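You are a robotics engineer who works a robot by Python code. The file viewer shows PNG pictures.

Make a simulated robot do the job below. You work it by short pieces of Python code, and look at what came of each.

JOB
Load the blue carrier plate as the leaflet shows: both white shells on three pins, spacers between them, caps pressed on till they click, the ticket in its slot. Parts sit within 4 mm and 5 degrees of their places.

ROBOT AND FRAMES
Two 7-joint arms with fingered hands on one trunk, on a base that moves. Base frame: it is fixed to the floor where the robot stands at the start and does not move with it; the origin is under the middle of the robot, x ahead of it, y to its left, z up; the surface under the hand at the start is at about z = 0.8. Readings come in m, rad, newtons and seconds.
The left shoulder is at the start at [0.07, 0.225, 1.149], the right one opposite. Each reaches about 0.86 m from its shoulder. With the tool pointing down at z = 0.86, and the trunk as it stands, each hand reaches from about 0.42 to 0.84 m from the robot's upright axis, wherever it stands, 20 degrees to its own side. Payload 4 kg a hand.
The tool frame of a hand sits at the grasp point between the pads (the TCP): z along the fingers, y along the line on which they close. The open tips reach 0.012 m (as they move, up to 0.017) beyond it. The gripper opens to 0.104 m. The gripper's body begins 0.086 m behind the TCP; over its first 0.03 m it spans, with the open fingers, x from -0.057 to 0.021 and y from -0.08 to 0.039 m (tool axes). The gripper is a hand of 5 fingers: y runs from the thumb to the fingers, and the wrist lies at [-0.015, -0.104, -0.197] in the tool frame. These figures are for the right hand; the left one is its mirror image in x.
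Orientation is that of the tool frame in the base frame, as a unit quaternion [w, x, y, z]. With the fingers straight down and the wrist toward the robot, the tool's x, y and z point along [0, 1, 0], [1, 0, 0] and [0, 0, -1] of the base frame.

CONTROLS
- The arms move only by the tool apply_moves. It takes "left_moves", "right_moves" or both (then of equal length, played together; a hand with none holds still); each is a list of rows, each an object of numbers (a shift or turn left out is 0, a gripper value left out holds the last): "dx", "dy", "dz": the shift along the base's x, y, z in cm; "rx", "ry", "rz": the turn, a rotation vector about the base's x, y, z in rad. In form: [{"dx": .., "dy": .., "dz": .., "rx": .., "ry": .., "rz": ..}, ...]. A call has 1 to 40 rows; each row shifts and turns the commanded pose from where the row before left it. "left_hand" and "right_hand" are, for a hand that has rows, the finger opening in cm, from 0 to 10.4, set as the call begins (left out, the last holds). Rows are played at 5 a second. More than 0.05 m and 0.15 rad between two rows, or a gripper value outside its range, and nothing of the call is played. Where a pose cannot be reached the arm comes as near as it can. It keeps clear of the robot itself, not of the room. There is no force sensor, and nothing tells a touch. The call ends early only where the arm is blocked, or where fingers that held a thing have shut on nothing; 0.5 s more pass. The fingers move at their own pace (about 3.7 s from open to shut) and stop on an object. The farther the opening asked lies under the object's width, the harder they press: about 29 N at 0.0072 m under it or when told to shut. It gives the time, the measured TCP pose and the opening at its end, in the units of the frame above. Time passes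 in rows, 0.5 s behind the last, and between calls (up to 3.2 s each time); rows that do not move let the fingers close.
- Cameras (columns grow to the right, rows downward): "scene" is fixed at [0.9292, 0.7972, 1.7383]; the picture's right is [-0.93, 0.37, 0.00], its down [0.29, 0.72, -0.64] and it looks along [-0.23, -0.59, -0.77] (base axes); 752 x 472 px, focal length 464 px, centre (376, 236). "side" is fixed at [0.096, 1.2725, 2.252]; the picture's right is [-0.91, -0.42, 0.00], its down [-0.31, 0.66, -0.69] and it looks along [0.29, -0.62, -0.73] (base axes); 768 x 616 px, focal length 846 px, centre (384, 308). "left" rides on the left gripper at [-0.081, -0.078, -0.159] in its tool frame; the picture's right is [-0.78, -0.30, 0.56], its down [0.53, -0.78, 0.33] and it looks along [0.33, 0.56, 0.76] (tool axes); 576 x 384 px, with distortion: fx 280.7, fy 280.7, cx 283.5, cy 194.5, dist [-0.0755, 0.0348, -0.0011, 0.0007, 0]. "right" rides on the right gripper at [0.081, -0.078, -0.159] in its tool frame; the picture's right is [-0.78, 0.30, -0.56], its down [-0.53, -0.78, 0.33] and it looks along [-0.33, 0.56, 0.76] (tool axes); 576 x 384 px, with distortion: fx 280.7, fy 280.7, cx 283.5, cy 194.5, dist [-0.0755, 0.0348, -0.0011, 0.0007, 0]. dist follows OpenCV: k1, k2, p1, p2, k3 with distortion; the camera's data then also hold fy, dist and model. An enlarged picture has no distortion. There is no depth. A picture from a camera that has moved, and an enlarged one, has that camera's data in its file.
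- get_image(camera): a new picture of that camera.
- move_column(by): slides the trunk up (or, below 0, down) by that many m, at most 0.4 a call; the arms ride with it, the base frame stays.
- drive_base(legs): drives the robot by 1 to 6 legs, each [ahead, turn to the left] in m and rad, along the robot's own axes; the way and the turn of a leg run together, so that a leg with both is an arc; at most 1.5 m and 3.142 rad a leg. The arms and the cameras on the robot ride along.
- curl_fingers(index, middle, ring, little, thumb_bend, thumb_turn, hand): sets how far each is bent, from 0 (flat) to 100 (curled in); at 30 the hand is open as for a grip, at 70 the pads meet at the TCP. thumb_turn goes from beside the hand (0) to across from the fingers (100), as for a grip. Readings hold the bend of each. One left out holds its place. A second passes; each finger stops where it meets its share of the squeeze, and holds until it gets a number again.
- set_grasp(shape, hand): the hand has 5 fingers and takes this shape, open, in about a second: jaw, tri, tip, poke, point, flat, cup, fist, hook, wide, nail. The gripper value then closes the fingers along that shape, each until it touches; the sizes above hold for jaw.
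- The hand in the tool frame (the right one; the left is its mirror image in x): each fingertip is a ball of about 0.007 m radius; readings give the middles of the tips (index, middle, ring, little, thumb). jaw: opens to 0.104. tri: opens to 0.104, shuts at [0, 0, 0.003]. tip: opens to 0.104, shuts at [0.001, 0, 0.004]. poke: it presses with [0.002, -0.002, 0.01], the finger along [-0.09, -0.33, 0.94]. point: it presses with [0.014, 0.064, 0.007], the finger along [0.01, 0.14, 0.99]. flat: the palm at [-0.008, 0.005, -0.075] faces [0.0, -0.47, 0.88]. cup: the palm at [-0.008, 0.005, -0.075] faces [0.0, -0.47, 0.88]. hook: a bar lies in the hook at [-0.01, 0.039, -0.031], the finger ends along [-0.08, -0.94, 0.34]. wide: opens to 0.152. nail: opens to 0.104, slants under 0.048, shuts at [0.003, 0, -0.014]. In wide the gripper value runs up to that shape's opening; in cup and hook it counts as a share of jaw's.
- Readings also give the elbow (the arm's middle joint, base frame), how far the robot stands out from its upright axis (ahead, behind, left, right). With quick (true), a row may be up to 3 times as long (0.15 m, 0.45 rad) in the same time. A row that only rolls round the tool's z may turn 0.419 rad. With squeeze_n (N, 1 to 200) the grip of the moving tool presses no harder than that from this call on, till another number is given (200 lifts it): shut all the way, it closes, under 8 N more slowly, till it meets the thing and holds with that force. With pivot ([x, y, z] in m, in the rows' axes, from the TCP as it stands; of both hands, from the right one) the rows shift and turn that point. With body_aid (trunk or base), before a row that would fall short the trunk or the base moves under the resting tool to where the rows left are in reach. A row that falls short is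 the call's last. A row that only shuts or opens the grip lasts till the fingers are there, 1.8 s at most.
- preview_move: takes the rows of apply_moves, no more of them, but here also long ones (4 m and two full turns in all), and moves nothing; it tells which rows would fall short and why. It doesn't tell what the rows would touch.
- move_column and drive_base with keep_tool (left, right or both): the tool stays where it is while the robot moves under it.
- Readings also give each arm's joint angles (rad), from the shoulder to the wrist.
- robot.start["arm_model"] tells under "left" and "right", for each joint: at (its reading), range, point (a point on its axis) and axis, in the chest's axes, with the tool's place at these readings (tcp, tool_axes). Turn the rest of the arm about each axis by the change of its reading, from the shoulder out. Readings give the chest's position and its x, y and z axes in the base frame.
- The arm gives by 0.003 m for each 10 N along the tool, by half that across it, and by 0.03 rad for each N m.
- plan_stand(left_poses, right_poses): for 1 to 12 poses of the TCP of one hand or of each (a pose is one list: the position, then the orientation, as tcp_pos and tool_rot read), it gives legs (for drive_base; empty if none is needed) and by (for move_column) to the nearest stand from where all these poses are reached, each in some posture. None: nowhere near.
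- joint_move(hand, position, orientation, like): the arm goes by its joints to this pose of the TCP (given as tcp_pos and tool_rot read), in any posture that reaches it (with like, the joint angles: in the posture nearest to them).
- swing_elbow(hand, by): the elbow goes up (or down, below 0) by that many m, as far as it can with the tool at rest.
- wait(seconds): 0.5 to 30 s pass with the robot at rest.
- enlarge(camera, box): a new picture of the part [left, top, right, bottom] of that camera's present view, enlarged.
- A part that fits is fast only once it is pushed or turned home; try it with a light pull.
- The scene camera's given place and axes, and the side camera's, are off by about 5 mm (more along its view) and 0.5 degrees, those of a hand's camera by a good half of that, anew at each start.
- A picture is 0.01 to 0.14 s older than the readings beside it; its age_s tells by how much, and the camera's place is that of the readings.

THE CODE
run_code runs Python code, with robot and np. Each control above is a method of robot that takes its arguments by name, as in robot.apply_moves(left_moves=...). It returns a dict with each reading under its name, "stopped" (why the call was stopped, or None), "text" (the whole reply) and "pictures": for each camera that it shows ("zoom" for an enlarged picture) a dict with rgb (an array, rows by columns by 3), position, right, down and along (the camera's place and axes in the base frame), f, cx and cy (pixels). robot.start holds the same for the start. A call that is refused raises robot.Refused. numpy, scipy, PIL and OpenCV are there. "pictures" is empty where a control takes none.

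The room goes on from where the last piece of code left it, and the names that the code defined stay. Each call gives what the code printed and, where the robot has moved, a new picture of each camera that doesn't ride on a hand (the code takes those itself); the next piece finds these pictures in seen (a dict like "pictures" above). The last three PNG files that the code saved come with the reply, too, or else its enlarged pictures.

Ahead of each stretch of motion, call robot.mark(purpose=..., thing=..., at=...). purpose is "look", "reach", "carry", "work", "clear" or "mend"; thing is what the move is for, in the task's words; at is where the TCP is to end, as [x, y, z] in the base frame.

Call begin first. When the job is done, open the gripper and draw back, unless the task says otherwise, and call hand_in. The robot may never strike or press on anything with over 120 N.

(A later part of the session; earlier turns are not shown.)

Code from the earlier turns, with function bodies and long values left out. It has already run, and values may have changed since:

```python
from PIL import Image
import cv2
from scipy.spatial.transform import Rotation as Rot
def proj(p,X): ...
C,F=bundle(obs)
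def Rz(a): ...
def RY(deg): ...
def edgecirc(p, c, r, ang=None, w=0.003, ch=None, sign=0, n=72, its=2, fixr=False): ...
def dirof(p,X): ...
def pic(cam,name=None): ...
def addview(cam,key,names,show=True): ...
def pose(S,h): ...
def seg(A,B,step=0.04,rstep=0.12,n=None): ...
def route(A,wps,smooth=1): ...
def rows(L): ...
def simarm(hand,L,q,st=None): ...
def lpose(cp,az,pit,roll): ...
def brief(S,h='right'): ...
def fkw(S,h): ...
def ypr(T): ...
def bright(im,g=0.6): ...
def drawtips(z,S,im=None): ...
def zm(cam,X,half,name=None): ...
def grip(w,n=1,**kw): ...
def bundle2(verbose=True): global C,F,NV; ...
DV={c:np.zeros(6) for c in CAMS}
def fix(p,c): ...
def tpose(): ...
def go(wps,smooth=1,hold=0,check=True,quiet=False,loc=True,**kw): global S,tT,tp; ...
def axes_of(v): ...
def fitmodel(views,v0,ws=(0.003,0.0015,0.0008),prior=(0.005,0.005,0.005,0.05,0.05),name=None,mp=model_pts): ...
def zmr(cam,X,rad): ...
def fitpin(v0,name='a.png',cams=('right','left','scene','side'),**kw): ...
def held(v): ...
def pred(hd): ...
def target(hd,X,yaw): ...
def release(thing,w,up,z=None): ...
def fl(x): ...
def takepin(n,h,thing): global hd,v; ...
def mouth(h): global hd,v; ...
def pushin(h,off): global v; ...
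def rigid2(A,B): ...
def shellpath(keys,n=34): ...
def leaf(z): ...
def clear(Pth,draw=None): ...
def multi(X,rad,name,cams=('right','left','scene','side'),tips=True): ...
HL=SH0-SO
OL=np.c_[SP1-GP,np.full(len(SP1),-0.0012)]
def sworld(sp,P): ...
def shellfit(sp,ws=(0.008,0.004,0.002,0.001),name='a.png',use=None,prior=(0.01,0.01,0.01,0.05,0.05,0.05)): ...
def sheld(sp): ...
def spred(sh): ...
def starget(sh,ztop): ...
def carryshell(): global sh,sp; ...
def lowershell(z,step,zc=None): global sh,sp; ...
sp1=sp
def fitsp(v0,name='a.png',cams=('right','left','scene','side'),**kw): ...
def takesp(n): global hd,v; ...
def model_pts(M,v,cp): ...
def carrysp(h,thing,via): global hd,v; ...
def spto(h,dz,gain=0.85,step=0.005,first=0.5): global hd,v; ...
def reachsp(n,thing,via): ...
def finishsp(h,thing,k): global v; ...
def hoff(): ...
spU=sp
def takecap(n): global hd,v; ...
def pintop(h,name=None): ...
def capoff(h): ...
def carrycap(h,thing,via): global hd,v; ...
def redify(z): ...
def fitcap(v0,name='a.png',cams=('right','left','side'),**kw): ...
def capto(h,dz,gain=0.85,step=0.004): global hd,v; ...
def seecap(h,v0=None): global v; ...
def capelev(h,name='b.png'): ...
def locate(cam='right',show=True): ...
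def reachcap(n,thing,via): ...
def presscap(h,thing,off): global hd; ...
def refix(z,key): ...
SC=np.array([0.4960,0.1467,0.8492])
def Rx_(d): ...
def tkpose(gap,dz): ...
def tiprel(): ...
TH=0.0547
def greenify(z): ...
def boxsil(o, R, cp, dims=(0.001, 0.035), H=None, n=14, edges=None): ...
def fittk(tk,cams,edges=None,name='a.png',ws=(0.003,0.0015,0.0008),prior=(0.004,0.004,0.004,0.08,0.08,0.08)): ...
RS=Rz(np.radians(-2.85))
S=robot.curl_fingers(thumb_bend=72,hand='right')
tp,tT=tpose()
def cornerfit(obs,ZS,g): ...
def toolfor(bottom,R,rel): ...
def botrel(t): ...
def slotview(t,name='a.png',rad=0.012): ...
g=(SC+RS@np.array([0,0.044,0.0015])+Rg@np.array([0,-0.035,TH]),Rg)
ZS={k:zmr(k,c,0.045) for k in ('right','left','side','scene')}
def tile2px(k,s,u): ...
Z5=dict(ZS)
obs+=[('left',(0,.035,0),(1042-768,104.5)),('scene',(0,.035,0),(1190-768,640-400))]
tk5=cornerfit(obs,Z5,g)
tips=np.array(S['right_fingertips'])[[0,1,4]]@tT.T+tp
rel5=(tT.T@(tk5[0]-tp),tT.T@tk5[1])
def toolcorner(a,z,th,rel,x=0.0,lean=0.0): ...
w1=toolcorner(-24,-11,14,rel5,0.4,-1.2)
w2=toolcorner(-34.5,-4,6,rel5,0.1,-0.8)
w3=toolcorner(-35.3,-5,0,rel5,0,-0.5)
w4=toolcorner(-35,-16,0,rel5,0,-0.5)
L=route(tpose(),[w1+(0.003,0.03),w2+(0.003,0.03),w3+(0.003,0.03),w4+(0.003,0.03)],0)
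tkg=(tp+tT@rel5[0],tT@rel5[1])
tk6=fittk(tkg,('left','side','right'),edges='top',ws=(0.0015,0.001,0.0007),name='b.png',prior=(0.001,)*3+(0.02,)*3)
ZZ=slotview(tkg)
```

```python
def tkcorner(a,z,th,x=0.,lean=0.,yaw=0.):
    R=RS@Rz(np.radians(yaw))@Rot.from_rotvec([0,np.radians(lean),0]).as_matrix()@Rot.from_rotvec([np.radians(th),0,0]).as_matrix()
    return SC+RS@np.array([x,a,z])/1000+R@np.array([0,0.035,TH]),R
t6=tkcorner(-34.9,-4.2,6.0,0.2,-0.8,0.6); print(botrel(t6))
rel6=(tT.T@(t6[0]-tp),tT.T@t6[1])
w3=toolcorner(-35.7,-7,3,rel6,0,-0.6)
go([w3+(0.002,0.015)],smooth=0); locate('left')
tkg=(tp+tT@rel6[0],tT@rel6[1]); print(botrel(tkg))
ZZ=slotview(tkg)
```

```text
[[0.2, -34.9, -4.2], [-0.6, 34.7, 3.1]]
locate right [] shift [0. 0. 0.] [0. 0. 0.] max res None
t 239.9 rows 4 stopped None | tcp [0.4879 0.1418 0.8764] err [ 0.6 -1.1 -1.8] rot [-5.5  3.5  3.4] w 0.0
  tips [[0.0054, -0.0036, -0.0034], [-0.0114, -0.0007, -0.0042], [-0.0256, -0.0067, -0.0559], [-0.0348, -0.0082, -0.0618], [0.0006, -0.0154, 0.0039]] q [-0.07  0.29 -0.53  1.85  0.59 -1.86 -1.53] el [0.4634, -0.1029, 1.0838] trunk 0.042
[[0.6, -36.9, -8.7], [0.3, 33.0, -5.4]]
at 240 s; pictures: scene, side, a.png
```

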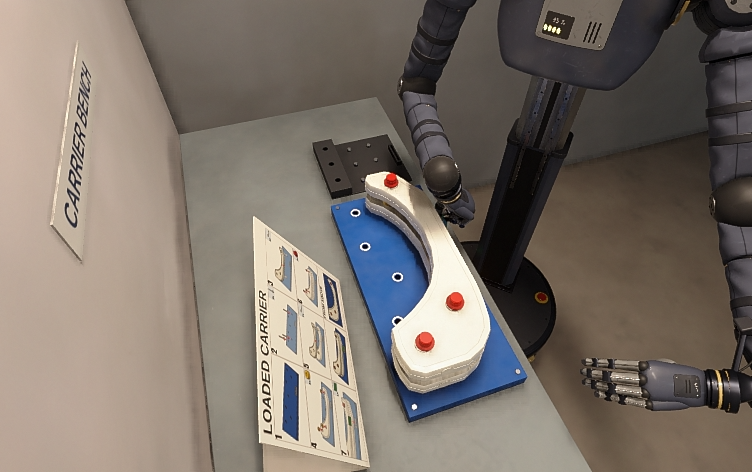

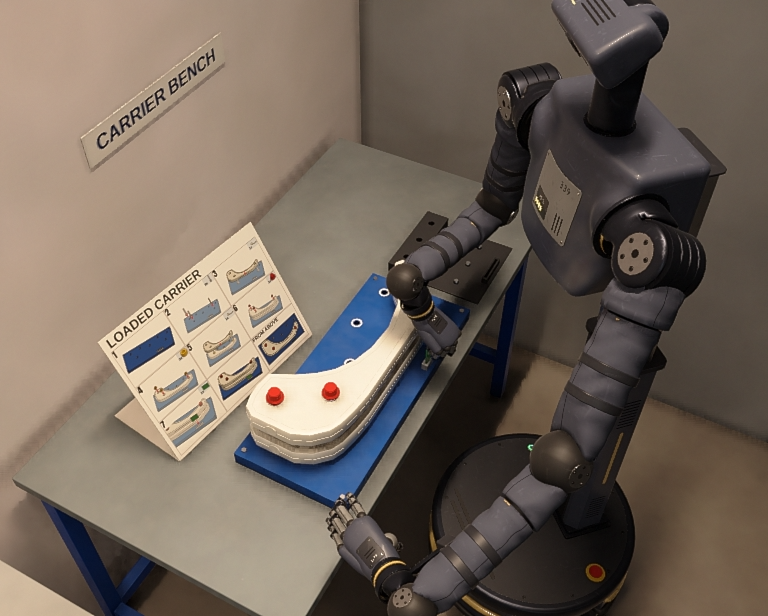

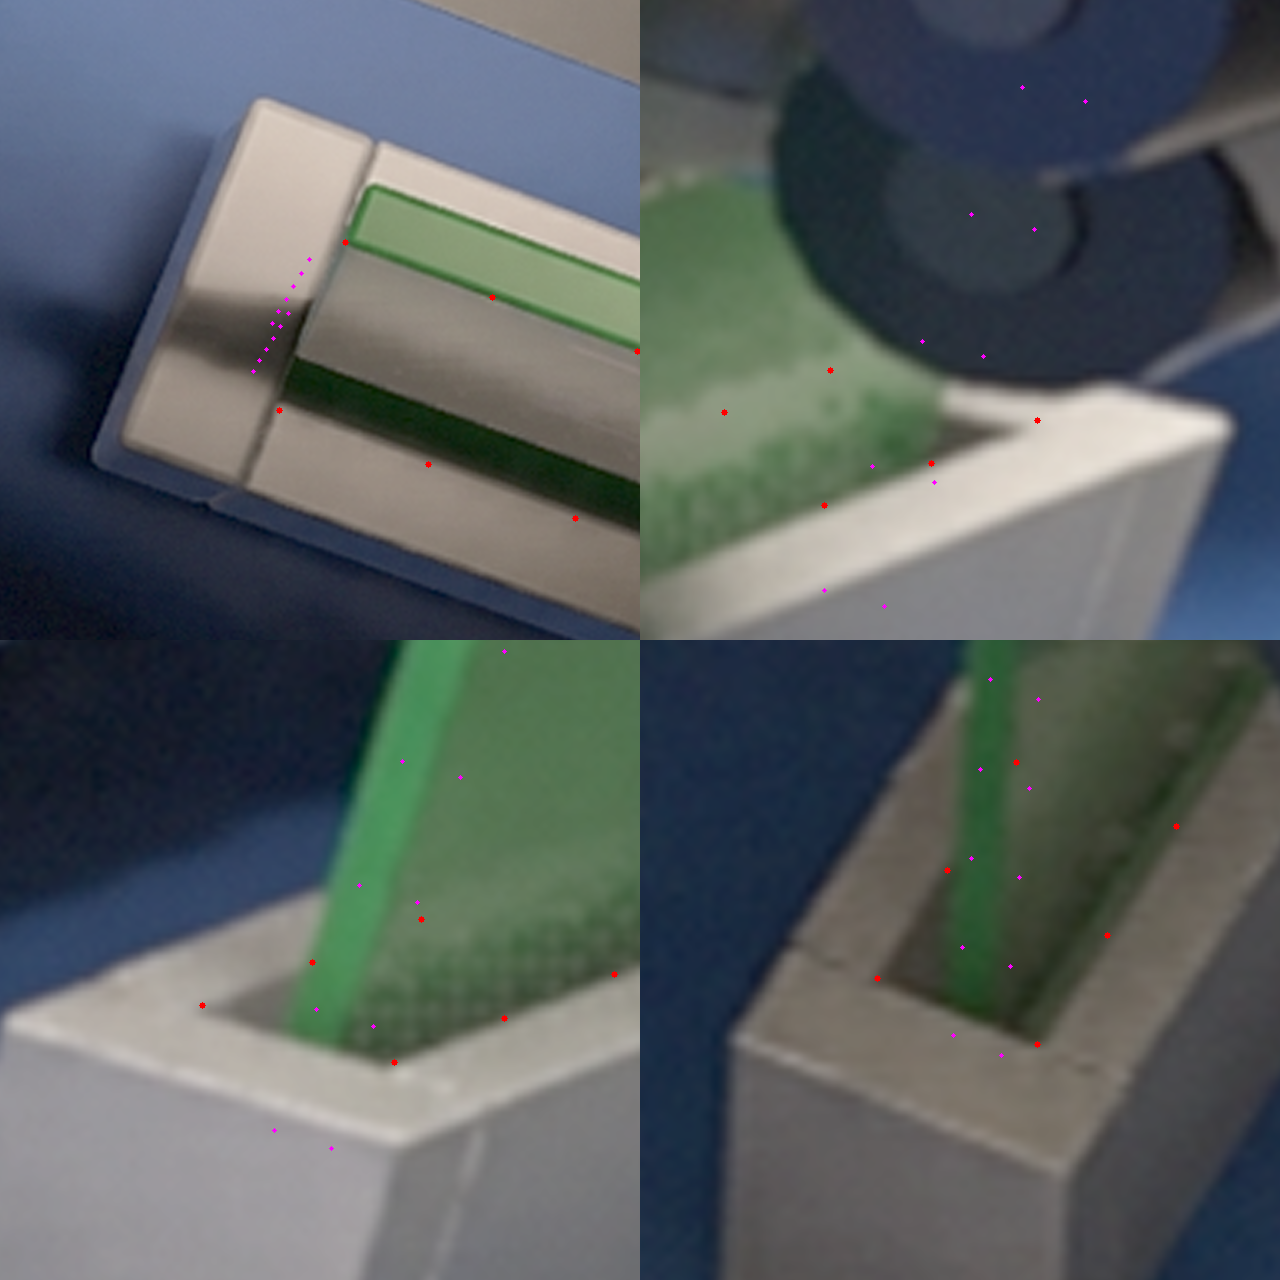

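```python
t7=tkcorner(-35.6,-7.5,3.0,0.0,-0.6,0.0)
tk7=fittk(t7,('left','side'),edges='top',ws=(0.0015,0.001,0.0007),name=None,prior=(0.0005,0.0005,0.002)+(0.01,)*3); print(botrel(tk7))
rel7=(tT.T@(t7[0]-tp),tT.T@t7[1])
wa=toolcorner(-35.3,-11,0.5,rel7,0,-0.3); w4=toolcorner(-35.2,-17.2,0,rel7,0,-0.2)
robot.mark(purpose='carry',thing='ticket',at=[float(a) for a in w4[0]])
go([wa+(0.002,0.015),w4+(0.002,0.015)],smooth=0); locate('left')
tkg=(tp+tT@rel7[0],tT@rel7[1]); print(botrel(tkg))
tF=tkcorner(-35,-15.7,0)
tk8=fittk(tF,('left','side','right'),edges='top',ws=(0.0015,0.001,0.0007),name='b.png',prior=(0.001,0.001,0.002)+(0.02,)*3); print(botrel(tk8))
ZZ=slotview(tF)
```

```text
fit [ 0.4964  0.1434  0.8966 -0.001   0.0157 -0.0147] [(27, 0.17), (21, 0.06)]
ticket turn deg [ 2.9  0.3 -0.8]
[[-0.2, -35.5, -9.0], [0.9, 34.4, -5.4]]
locate right [] shift [0. 0. 0.] [0. 0. 0.] max res None
t 241.6 rows 7 stopped None | tcp [0.4879 0.1449 0.8673] err [-0.3  1.   2.1] rot [ 4.6 -0.1 -2.6] w 0.0
  tips [[0.0051, -0.0046, -0.0035], [-0.0099, -0.0011, -0.0032], [-0.0256, -0.0067, -0.0559], [-0.0348, -0.0082, -0.0618], [0.0002, -0.0161, 0.0043]] q [-0.01  0.3  -0.6   1.78  0.63 -1.84 -1.48] el [0.4793, -0.0971, 1.0839] trunk 0.042
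[[-0.5, -34.1, -15.2], [-0.3, 35.9, -14.9]]
fit [ 0.4963  0.1468  0.8878 -0.0088 -0.0177 -0.0027] [(28, 0.13), (10, 0.64), (23, 0.05)]
ticket turn deg [-0.5 -1.  -0.2]
[[1.2, -35.3, -15.8], [1.4, 34.7, -16.3]]
at 242 s; pictures: scene, side, b.png, a.png
```

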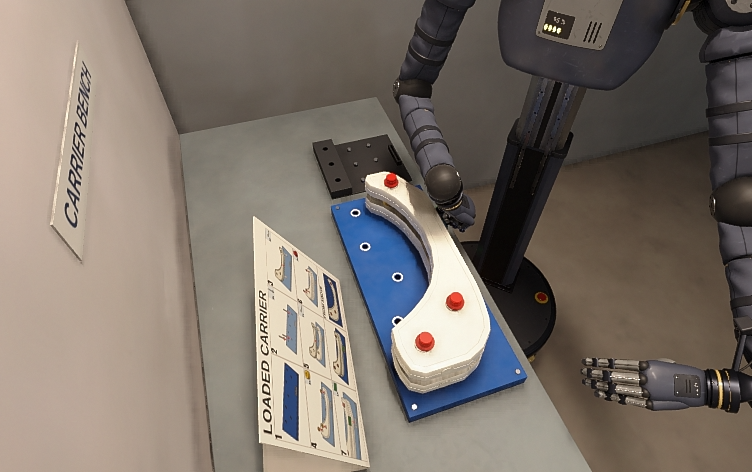

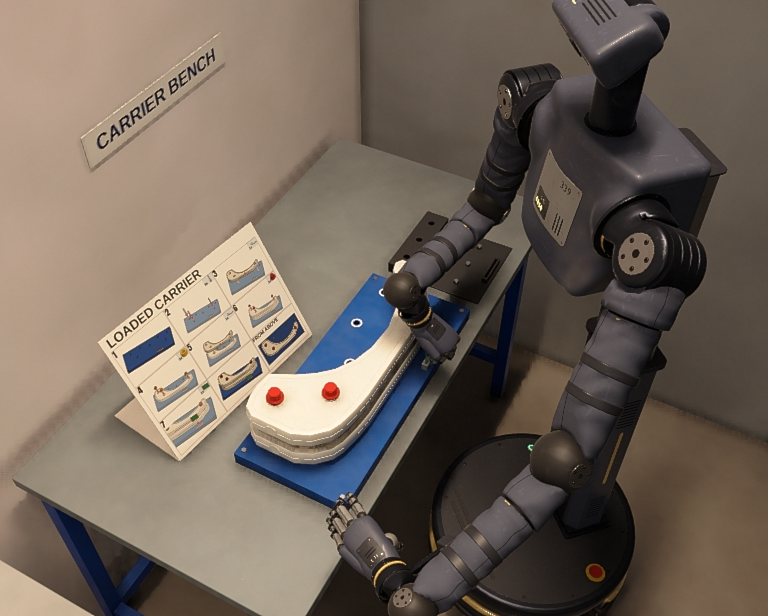

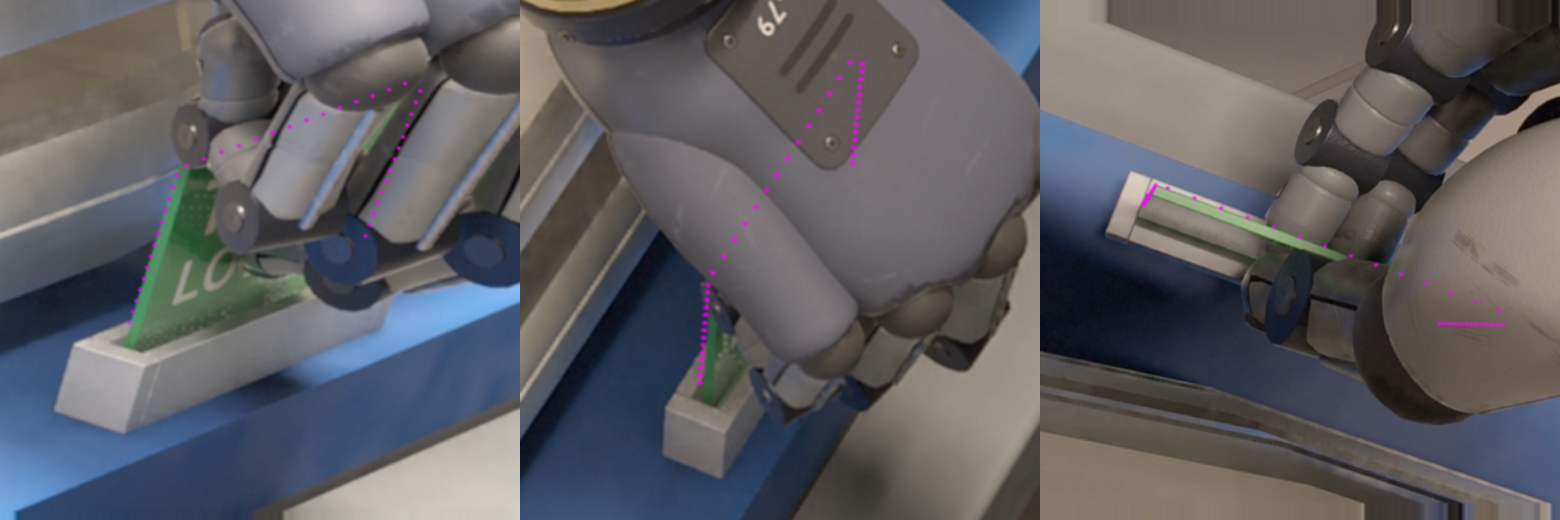

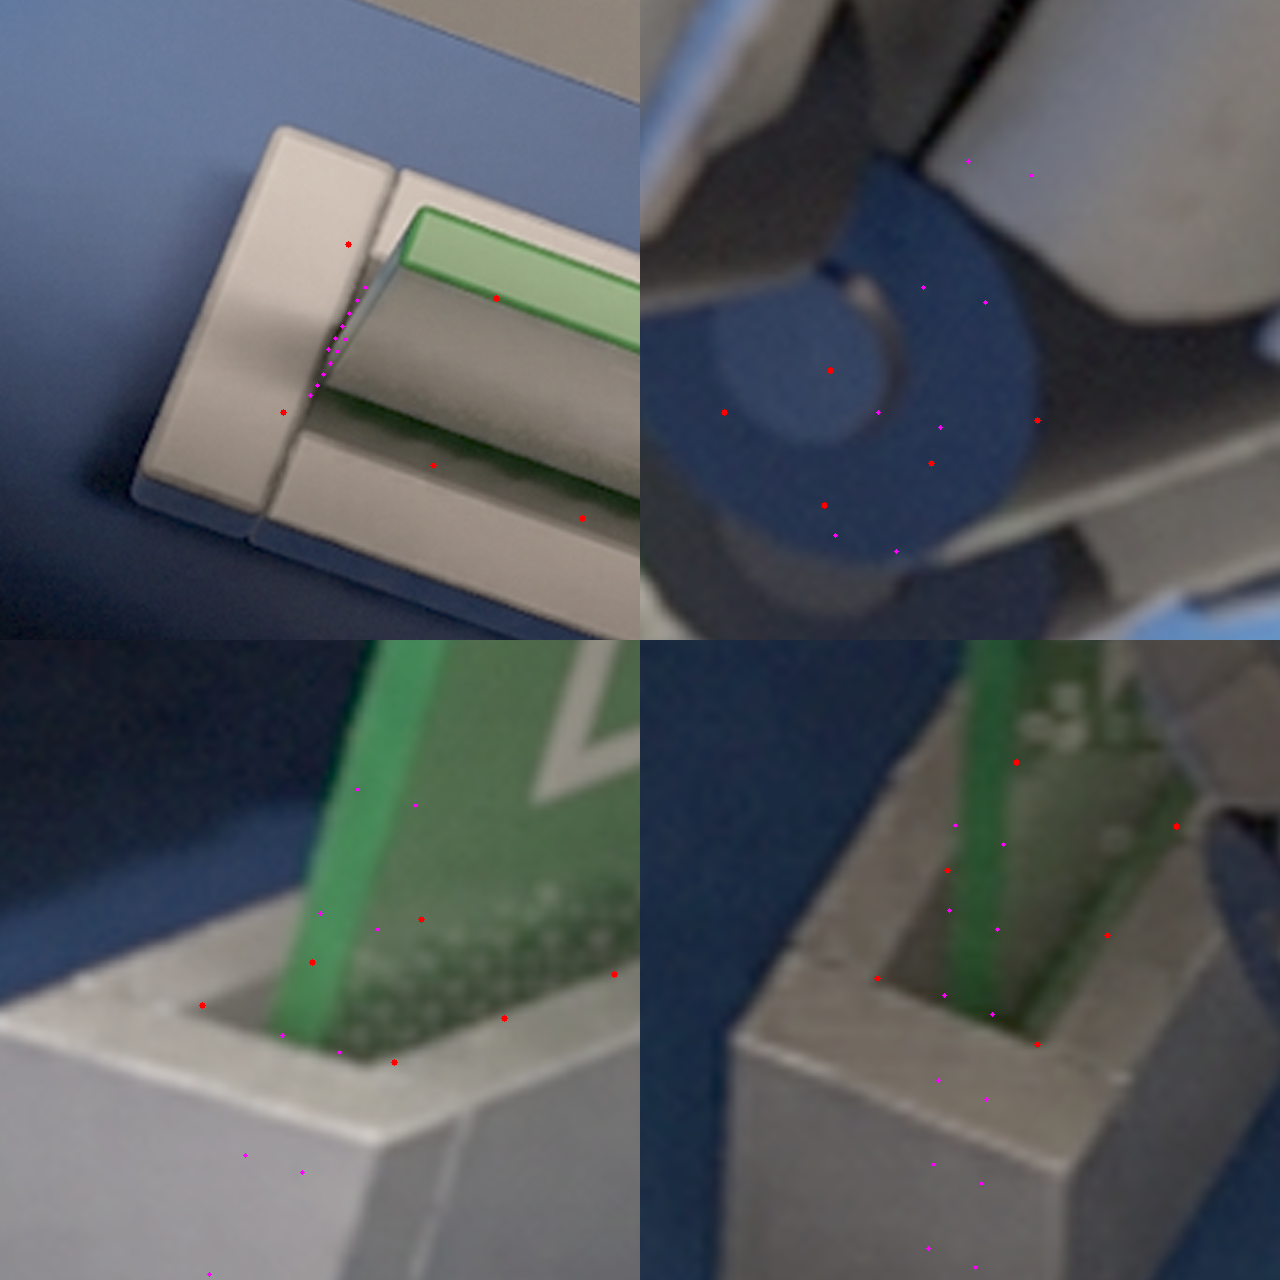

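```python
pend=np.array([0.44,0.03,1.02])
robot.mark(purpose='clear',thing='ticket',at=[float(a) for a in pend])
S=robot.curl_fingers(index=66,middle=66,thumb_bend=64,hand='right'); DV['right']=np.zeros(6); tp,tT=tpose(); locate('left')
print(S['stopped'],S['right_bend'],tp)
tips=np.array(S['right_fingertips'])@tT.T+tp
print('tips rel seated ticket top',((tips-tF[0])@RS*1000).round(1))
multi(SC+[0,0,0.04],0.06,'b.png',cams=('right','left','side','scene'),tips=False)
```

```text
None [66.0, 66.0, 95.0, 97.0, 64.0, 100.0] [0.4876 0.1443 0.8645]
tips rel seated ticket top [[-19.1  -8.3 -29.3]
 [-17.9   8.2 -33.5]
 [-11.2  37.4  23.2]
 [ -9.9  47.8  26.7]
 [  8.1  -4.1 -22.8]]
at 243 s; pictures: scene, side, b.png
```

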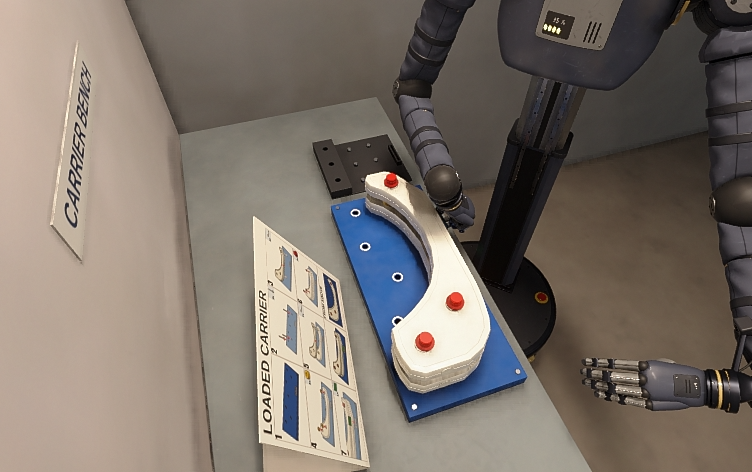

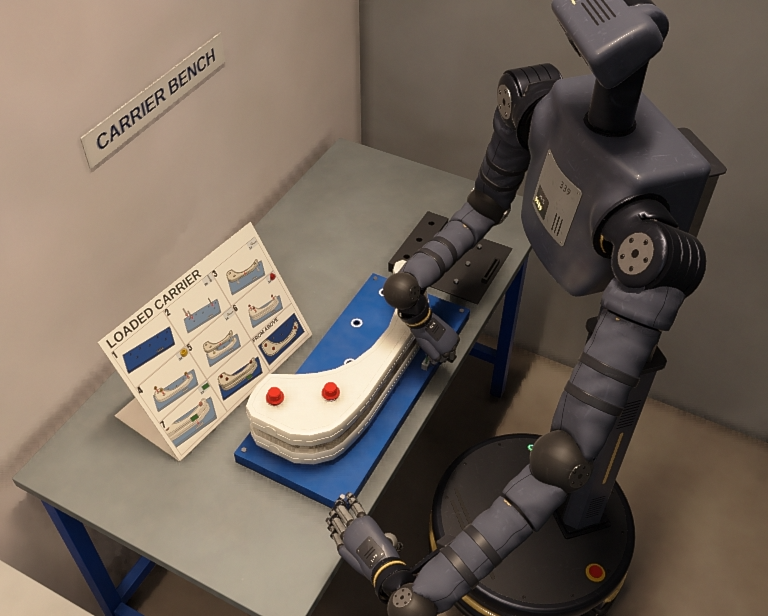

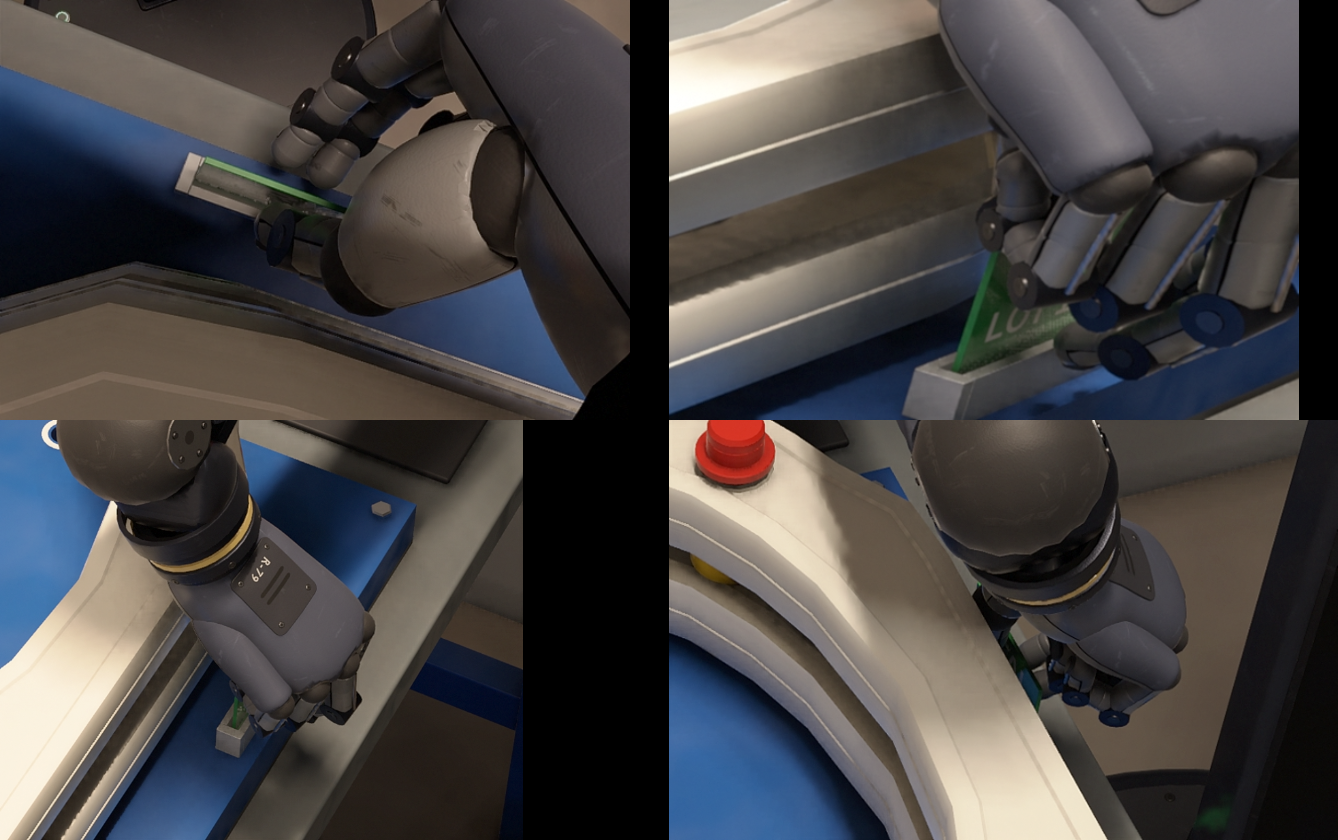

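```python
p1=tp+RS@np.array([0.003,0,0.005]); p2=p1+[0,0,0.040]; p3=p2+[-0.006,-0.002,0.022]
pend=np.array([0.462,-0.09,0.985]); Tend=RY(172)@Rx_(18)
wB=[(p3+[-0.022,-0.03,0.045],tT,0.025,0.06),(pend,Tend,0.035,0.08)]
L=route(tpose(),[(p1,tT,0.003),(p2,tT,0.010),(p3,tT,0.012)]+wB,1); print(robot.preview_move(right_moves=rows(L))['text'])
robot.mark(purpose='clear',thing='ticket',at=[float(a) for a in pend])
go([(p1,tT,0.003),(p2,tT,0.010),(p3,tT,0.012)],smooth=0,loc=False,quiet=True); locate('left')
tk9=fittk(tF,('left','side','scene'),edges='top',ws=(0.0025,0.001,0.0007),name='b.png',prior=(0.002,0.001,0.002)+(0.04,)*3); print(botrel(tk9))
multi(SC+[0,0,0.04],0.06,'a.png',cams=('right','left','side','scene'),tips=False)
```

```text
right hand would fall short: row 15, 16, 17 (row 15: joint 4 at its end (1 is at the shoulder); short by 0.015 m and 0.017 rad; the last pose is in reach with the trunk moved by -0.5 m; with body_aid the robot looks for a place from which the rows are in reach)
right fingertips at the last pose, as now bent (base frame): [[0.451, -0.092, 0.978], [0.454, -0.077, 0.978], [0.455, -0.063, 1.041], [0.456, -0.052, 1.047], [0.478, -0.091, 0.988]]
t 244.9 rows 8 stopped None | tcp [0.4865 0.1435 0.9318] err [1.9 1.3 0.2] rot [ 1.4 -0.2 -0. ] w 0.0129
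fit [ 0.4963  0.1459  0.8883 -0.0096 -0.0052 -0.0007] [(42, 0.09), (26, 0.13), (25, 0.12)]
ticket turn deg [-0.5 -0.3 -0. ]
[[0.6, -36.3, -15.3], [0.7, 33.7, -15.9]]
at 245 s; pictures: scene, side, b.png, a.png
```

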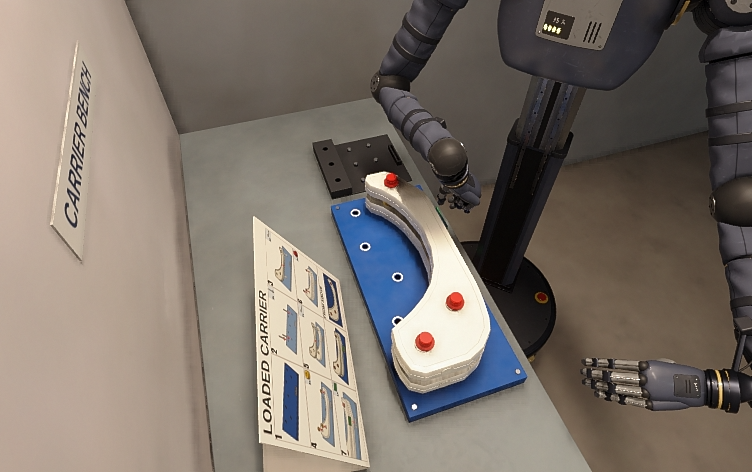

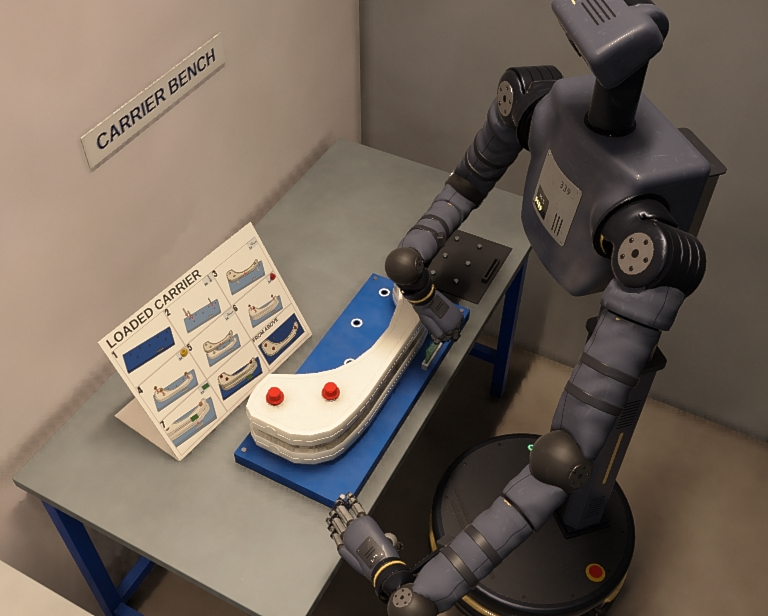

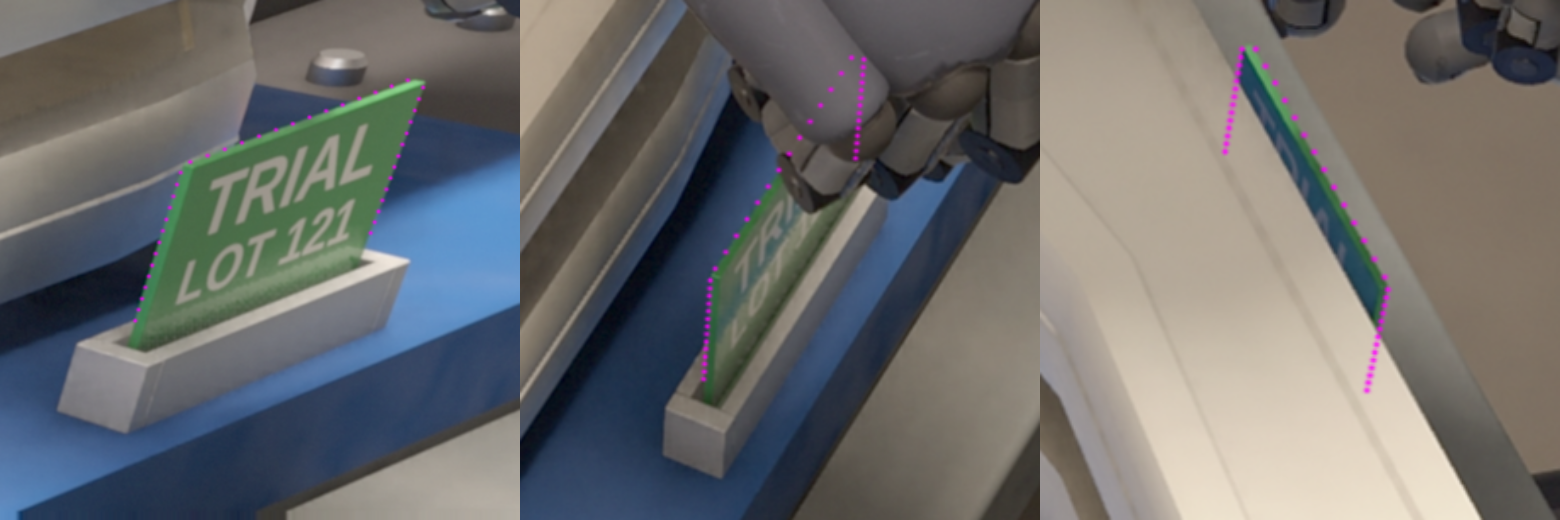

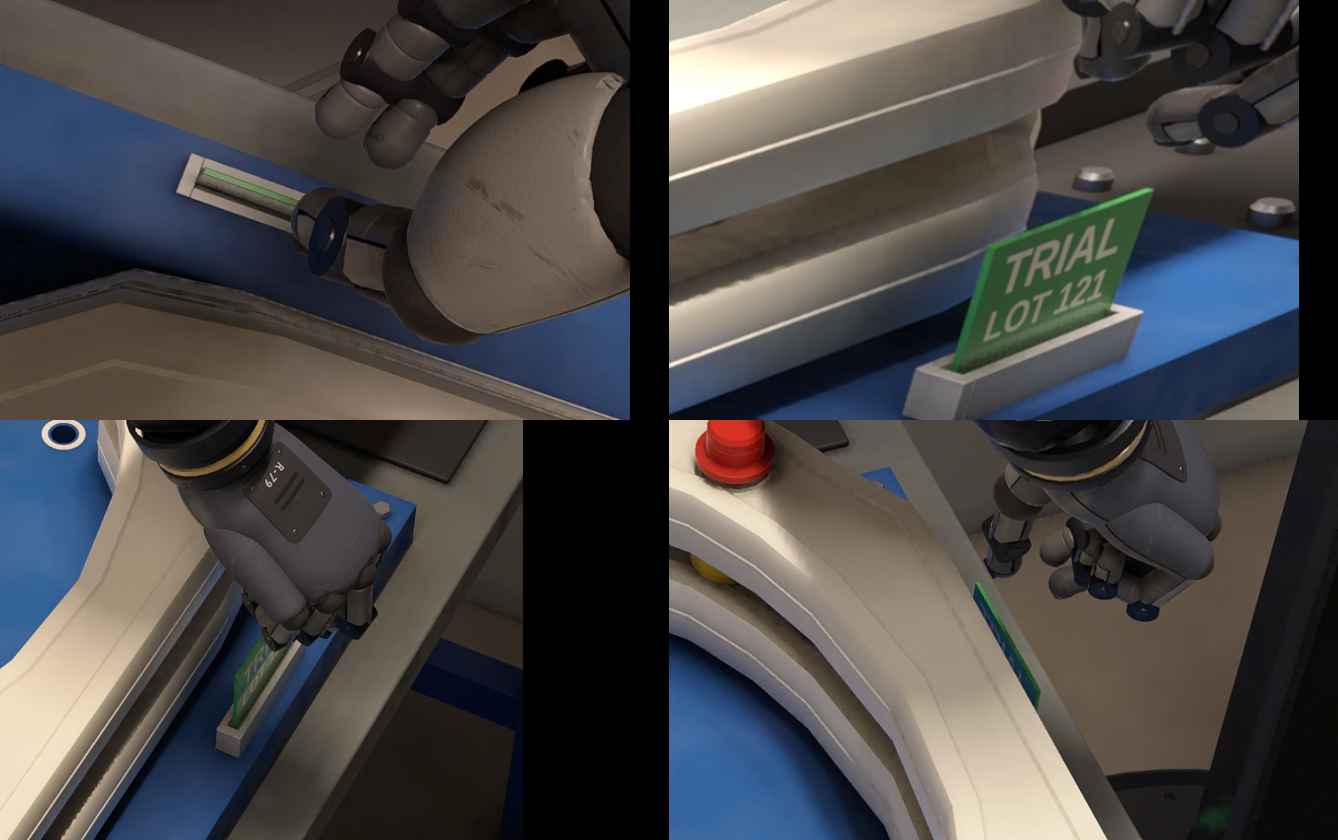

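```python
pend=np.array([0.495,-0.15,0.95]); Tend=RY(172)@Rx_(22)
Tm=Rot.from_rotvec(0.3*Rot.from_matrix(Tend@tT.T).as_rotvec()).as_matrix()@tT
wB=[(np.array([0.470,0.085,0.955]),Tm,0.025,0.06),(pend,Tend,0.035,0.08)]
L=route(tpose(),wB,1); t=robot.preview_move(right_moves=rows(L))['text']; print(t)
if t.startswith('every row'):
    robot.mark(purpose='clear',thing='ticket',at=[float(a) for a in pend])
    go(wB,smooth=1,right_hand=10.4,check=False); locate('left'); print(S['right_shape'],S['right_bend'])
```

```text
every row is in reach
right fingertips at the last pose, as now bent (base frame): [[0.483, -0.154, 0.942], [0.485, -0.138, 0.942], [0.482, -0.123, 1.005], [0.483, -0.112, 1.011], [0.509, -0.152, 0.954]]
locate right ['u0', 'u1', 'u2', 'u3', 'u4', 'u5'] shift [ 0.3 -1.1 -0.5] [ 0.3 -0.5 -0.5] max res 0.7
t 247.5 rows 10 stopped None | tcp [ 0.4923 -0.1543  0.9533] err [-2.7 -4.3  3.3] rot [-1.   2.5 -1.7] w 0.0956
  tips [[0.009, 0.0572, 0.0026], [-0.0085, 0.0591, 0.0039], [0.0001, -0.0602, 0.0014]] q [-0.68  1.74 -0.9   2.4   0.27 -0.49 -0.82] el [0.6564, -0.2579, 1.4263] trunk 0.042
tri [31.0, 30.0, 95.0, 97.0, 34.0, 97.0]
at 250 s; pictures: scene, side, 2628_zoom.png, 2629_zoom.png, 2630_zoom.png
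```

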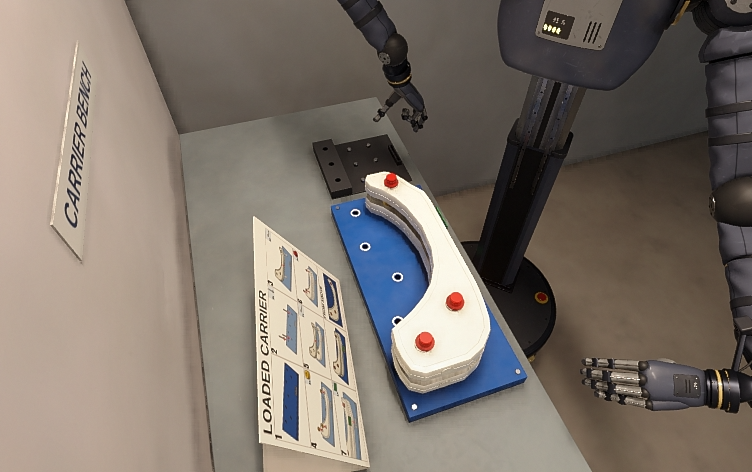

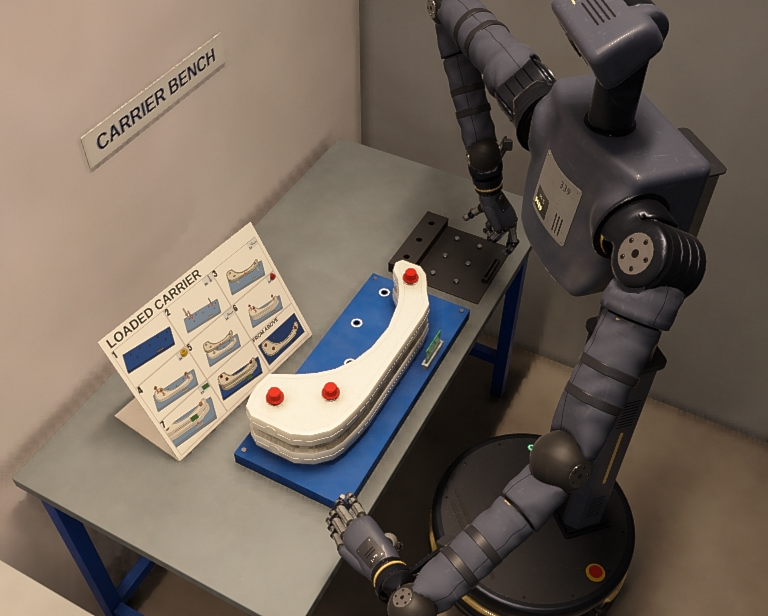

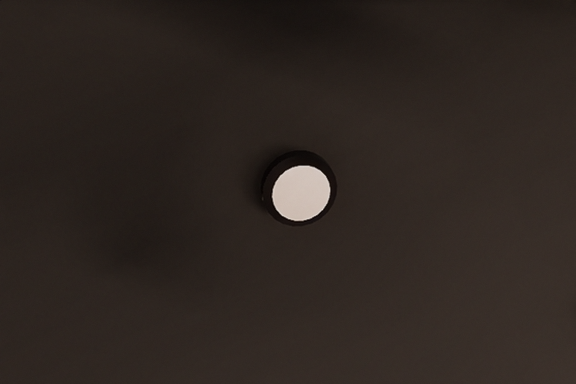

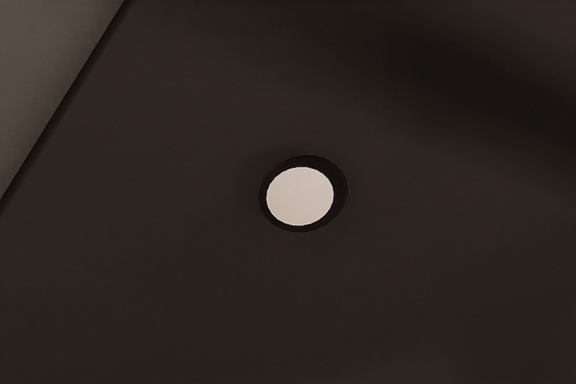

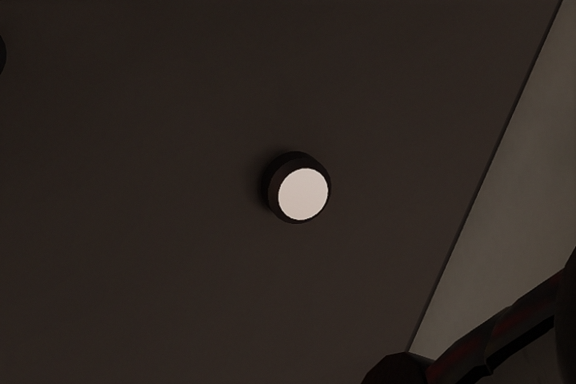

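```python
print(sp1,spU)
a=robot.enlarge(camera='side',box=[90,215,320,465])['pictures']['zoom']['rgb']
b=robot.enlarge(camera='side',box=[215,250,490,510])['pictures']['zoom']['rgb']
H=max(a.shape[0],b.shape[0]); Image.fromarray(np.hstack([np.pad(x,((0,H-x.shape[0]),(0,0),(0,0))) for x in (a,b)])).save('a.png')
a=robot.enlarge(camera='side',box=[205,295,315,405])['pictures']['zoom']['rgb']
b=robot.enlarge(camera='left',box=[250,45,576,262])['pictures']['zoom']['rgb']; b=cv2.resize(b,None,fx=1.5,fy=1.5,interpolation=cv2.INTER_CUBIC)
H=max(a.shape[0],b.shape[0]); Image.fromarray(np.hstack([np.pad(x,((0,H-x.shape[0]),(0,0),(0,0))) for x in (a,b)])).save('b.png')
```

```text
(array([0.5667, 0.3052, 0.8851]), array([[-0.9981,  0.0614, -0.0007],
       [-0.0614, -0.9981,  0.0013],
       [-0.0006,  0.0014,  1.    ]])) (array([0.5678, 0.3045, 0.9452]), array([[-0.9984,  0.0566, -0.0006],
       [-0.0566, -0.9984,  0.0014],
       [-0.0005,  0.0014,  1.    ]]))
at 254 s; pictures: a.png, b.png
```

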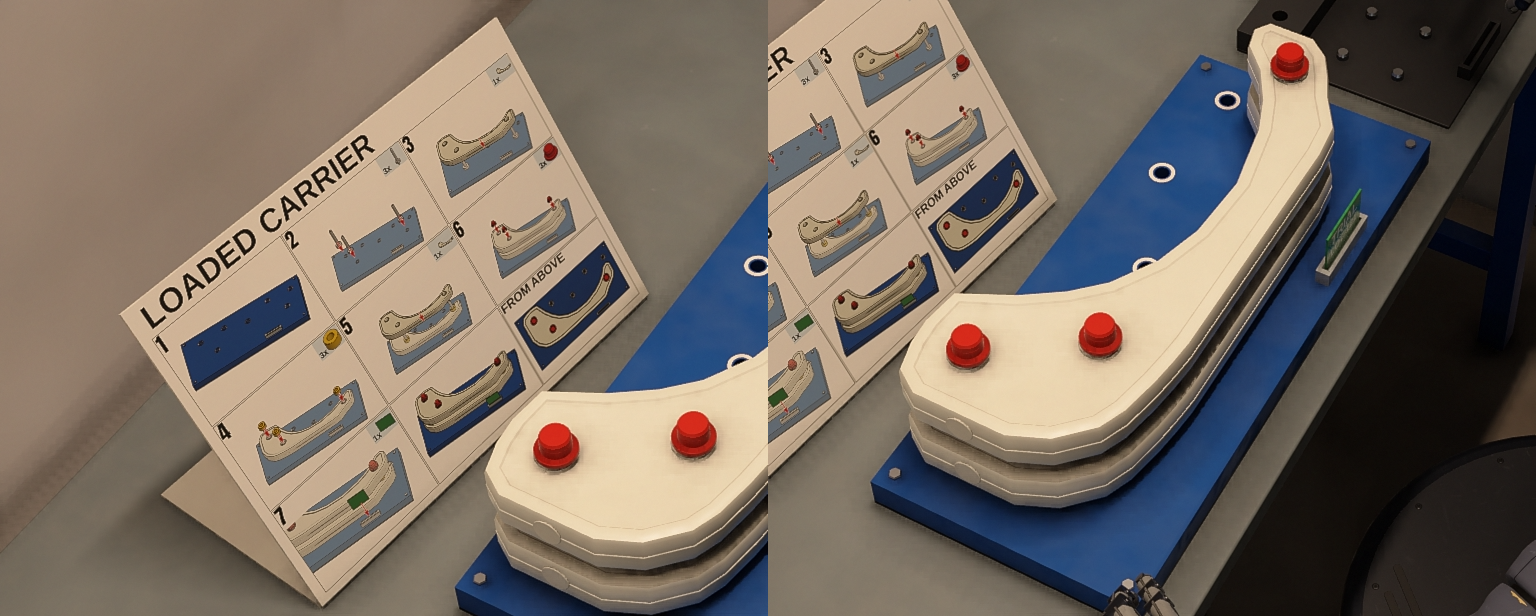

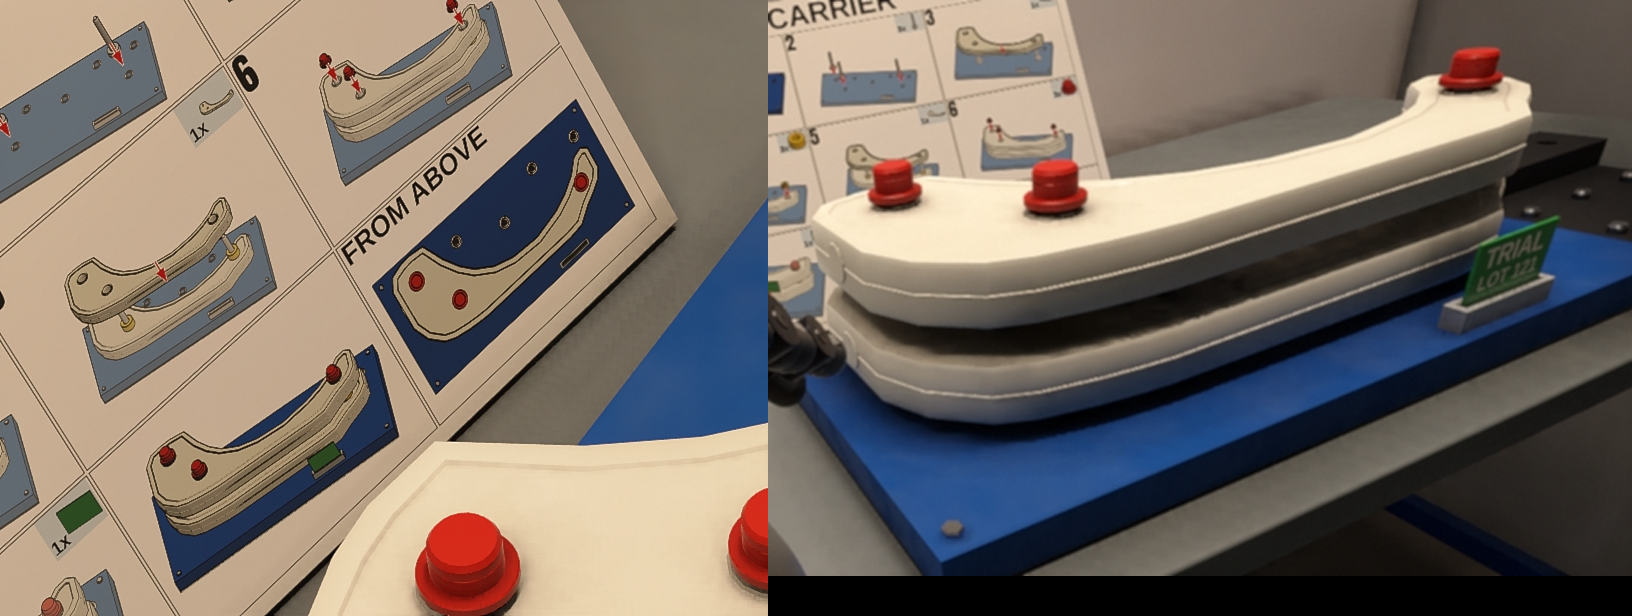

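```python
locate('left')
for h in ('h6','h5','h1'):
    x=fitcap([F[h][0],F[h][1],0.9705,0,0],name=None,cams=('left','side','scene')); print(h,((x[:2]-F[h][:2])*1000).round(1),round(x[2],4),np.degrees(x[3:]).round(1))
print('OL z',np.unique(np.round(np.asarray(OL)[:,2],3)), 'holes U',(sworld(spU,HL)).round(4).tolist())
out=[]
for cam in ('side','scene'):
    row=[]
    for X in ([0.62,0.47,0.91],[0.58,0.06,0.91]):
        z=zmr(cam,np.array(X),0.085); im=bright(z['rgb'],1.0).copy()
        for sp,col in ((spU,(255,0,255)),(sp1,(0,200,0))):
            for u in proj(z,sworld(sp,OL)): cv2.circle(im,(int(u[0]*8),int(u[1]*8)),16,col,-1,cv2.LINE_AA,3)
        a=np.linspace(0,2*np.pi,24,endpoint=False)
        for hh in HL:
            for u in proj(z,sworld(spU,hh+0.0136*np.c_[np.cos(a),np.sin(a),0*a])): cv2.circle(im,(int(u[0]*8),int(u[1]*8)),6,(0,0,255),-1,cv2.LINE_AA,3)
        row.append(np.pad(im,((0,0),(0,768-im.shape[1]),(0,0))))
    out.append(np.hstack(row))
Image.fromarray(np.vstack(out)).save('a.png')
tk9=fittk(tF,('left','side','scene'),edges='top',ws=(0.0025,0.001,0.0007),name=None,prior=(0.002,0.001,0.002)+(0.04,)*3); print(botrel(tk9))
```

```text
fit [0.698  0.4635 0.9709 0.0066 0.035 ] [(46, 0.28), (35, 0.28), (33, 0.15)]
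h6 [0.3 0.6] 0.9709 [0.4 2. ]
fit [0.6063 0.4073 0.9706 0.0012 0.0252] [(44, 0.18), (31, 0.29), (32, 0.12)]
h5 [ 0.7 -0. ] 0.9706 [0.1 1.4]
fit [ 0.5937  0.0519  0.9708 -0.0122  0.0145] [(44, 0.13), (36, 0.21), (34, 0.33)]
h1 [0.1 0.2] 0.9708 [-0.7  0.8]
OL z [-0.001] holes U [[0.6986, 0.4625, 0.9451], [0.6063, 0.4074, 0.9451], [0.5928, 0.0519, 0.9456]]
fit [ 0.4962  0.1462  0.8884 -0.0066 -0.0132  0.0011] [(42, 0.15), (37, 0.17), (28, 0.12)]
ticket turn deg [-0.3 -0.8  0.1]
[[1.0, -35.8, -15.3], [1.0, 34.2, -15.7]]
at 266 s; pictures: a.png
```

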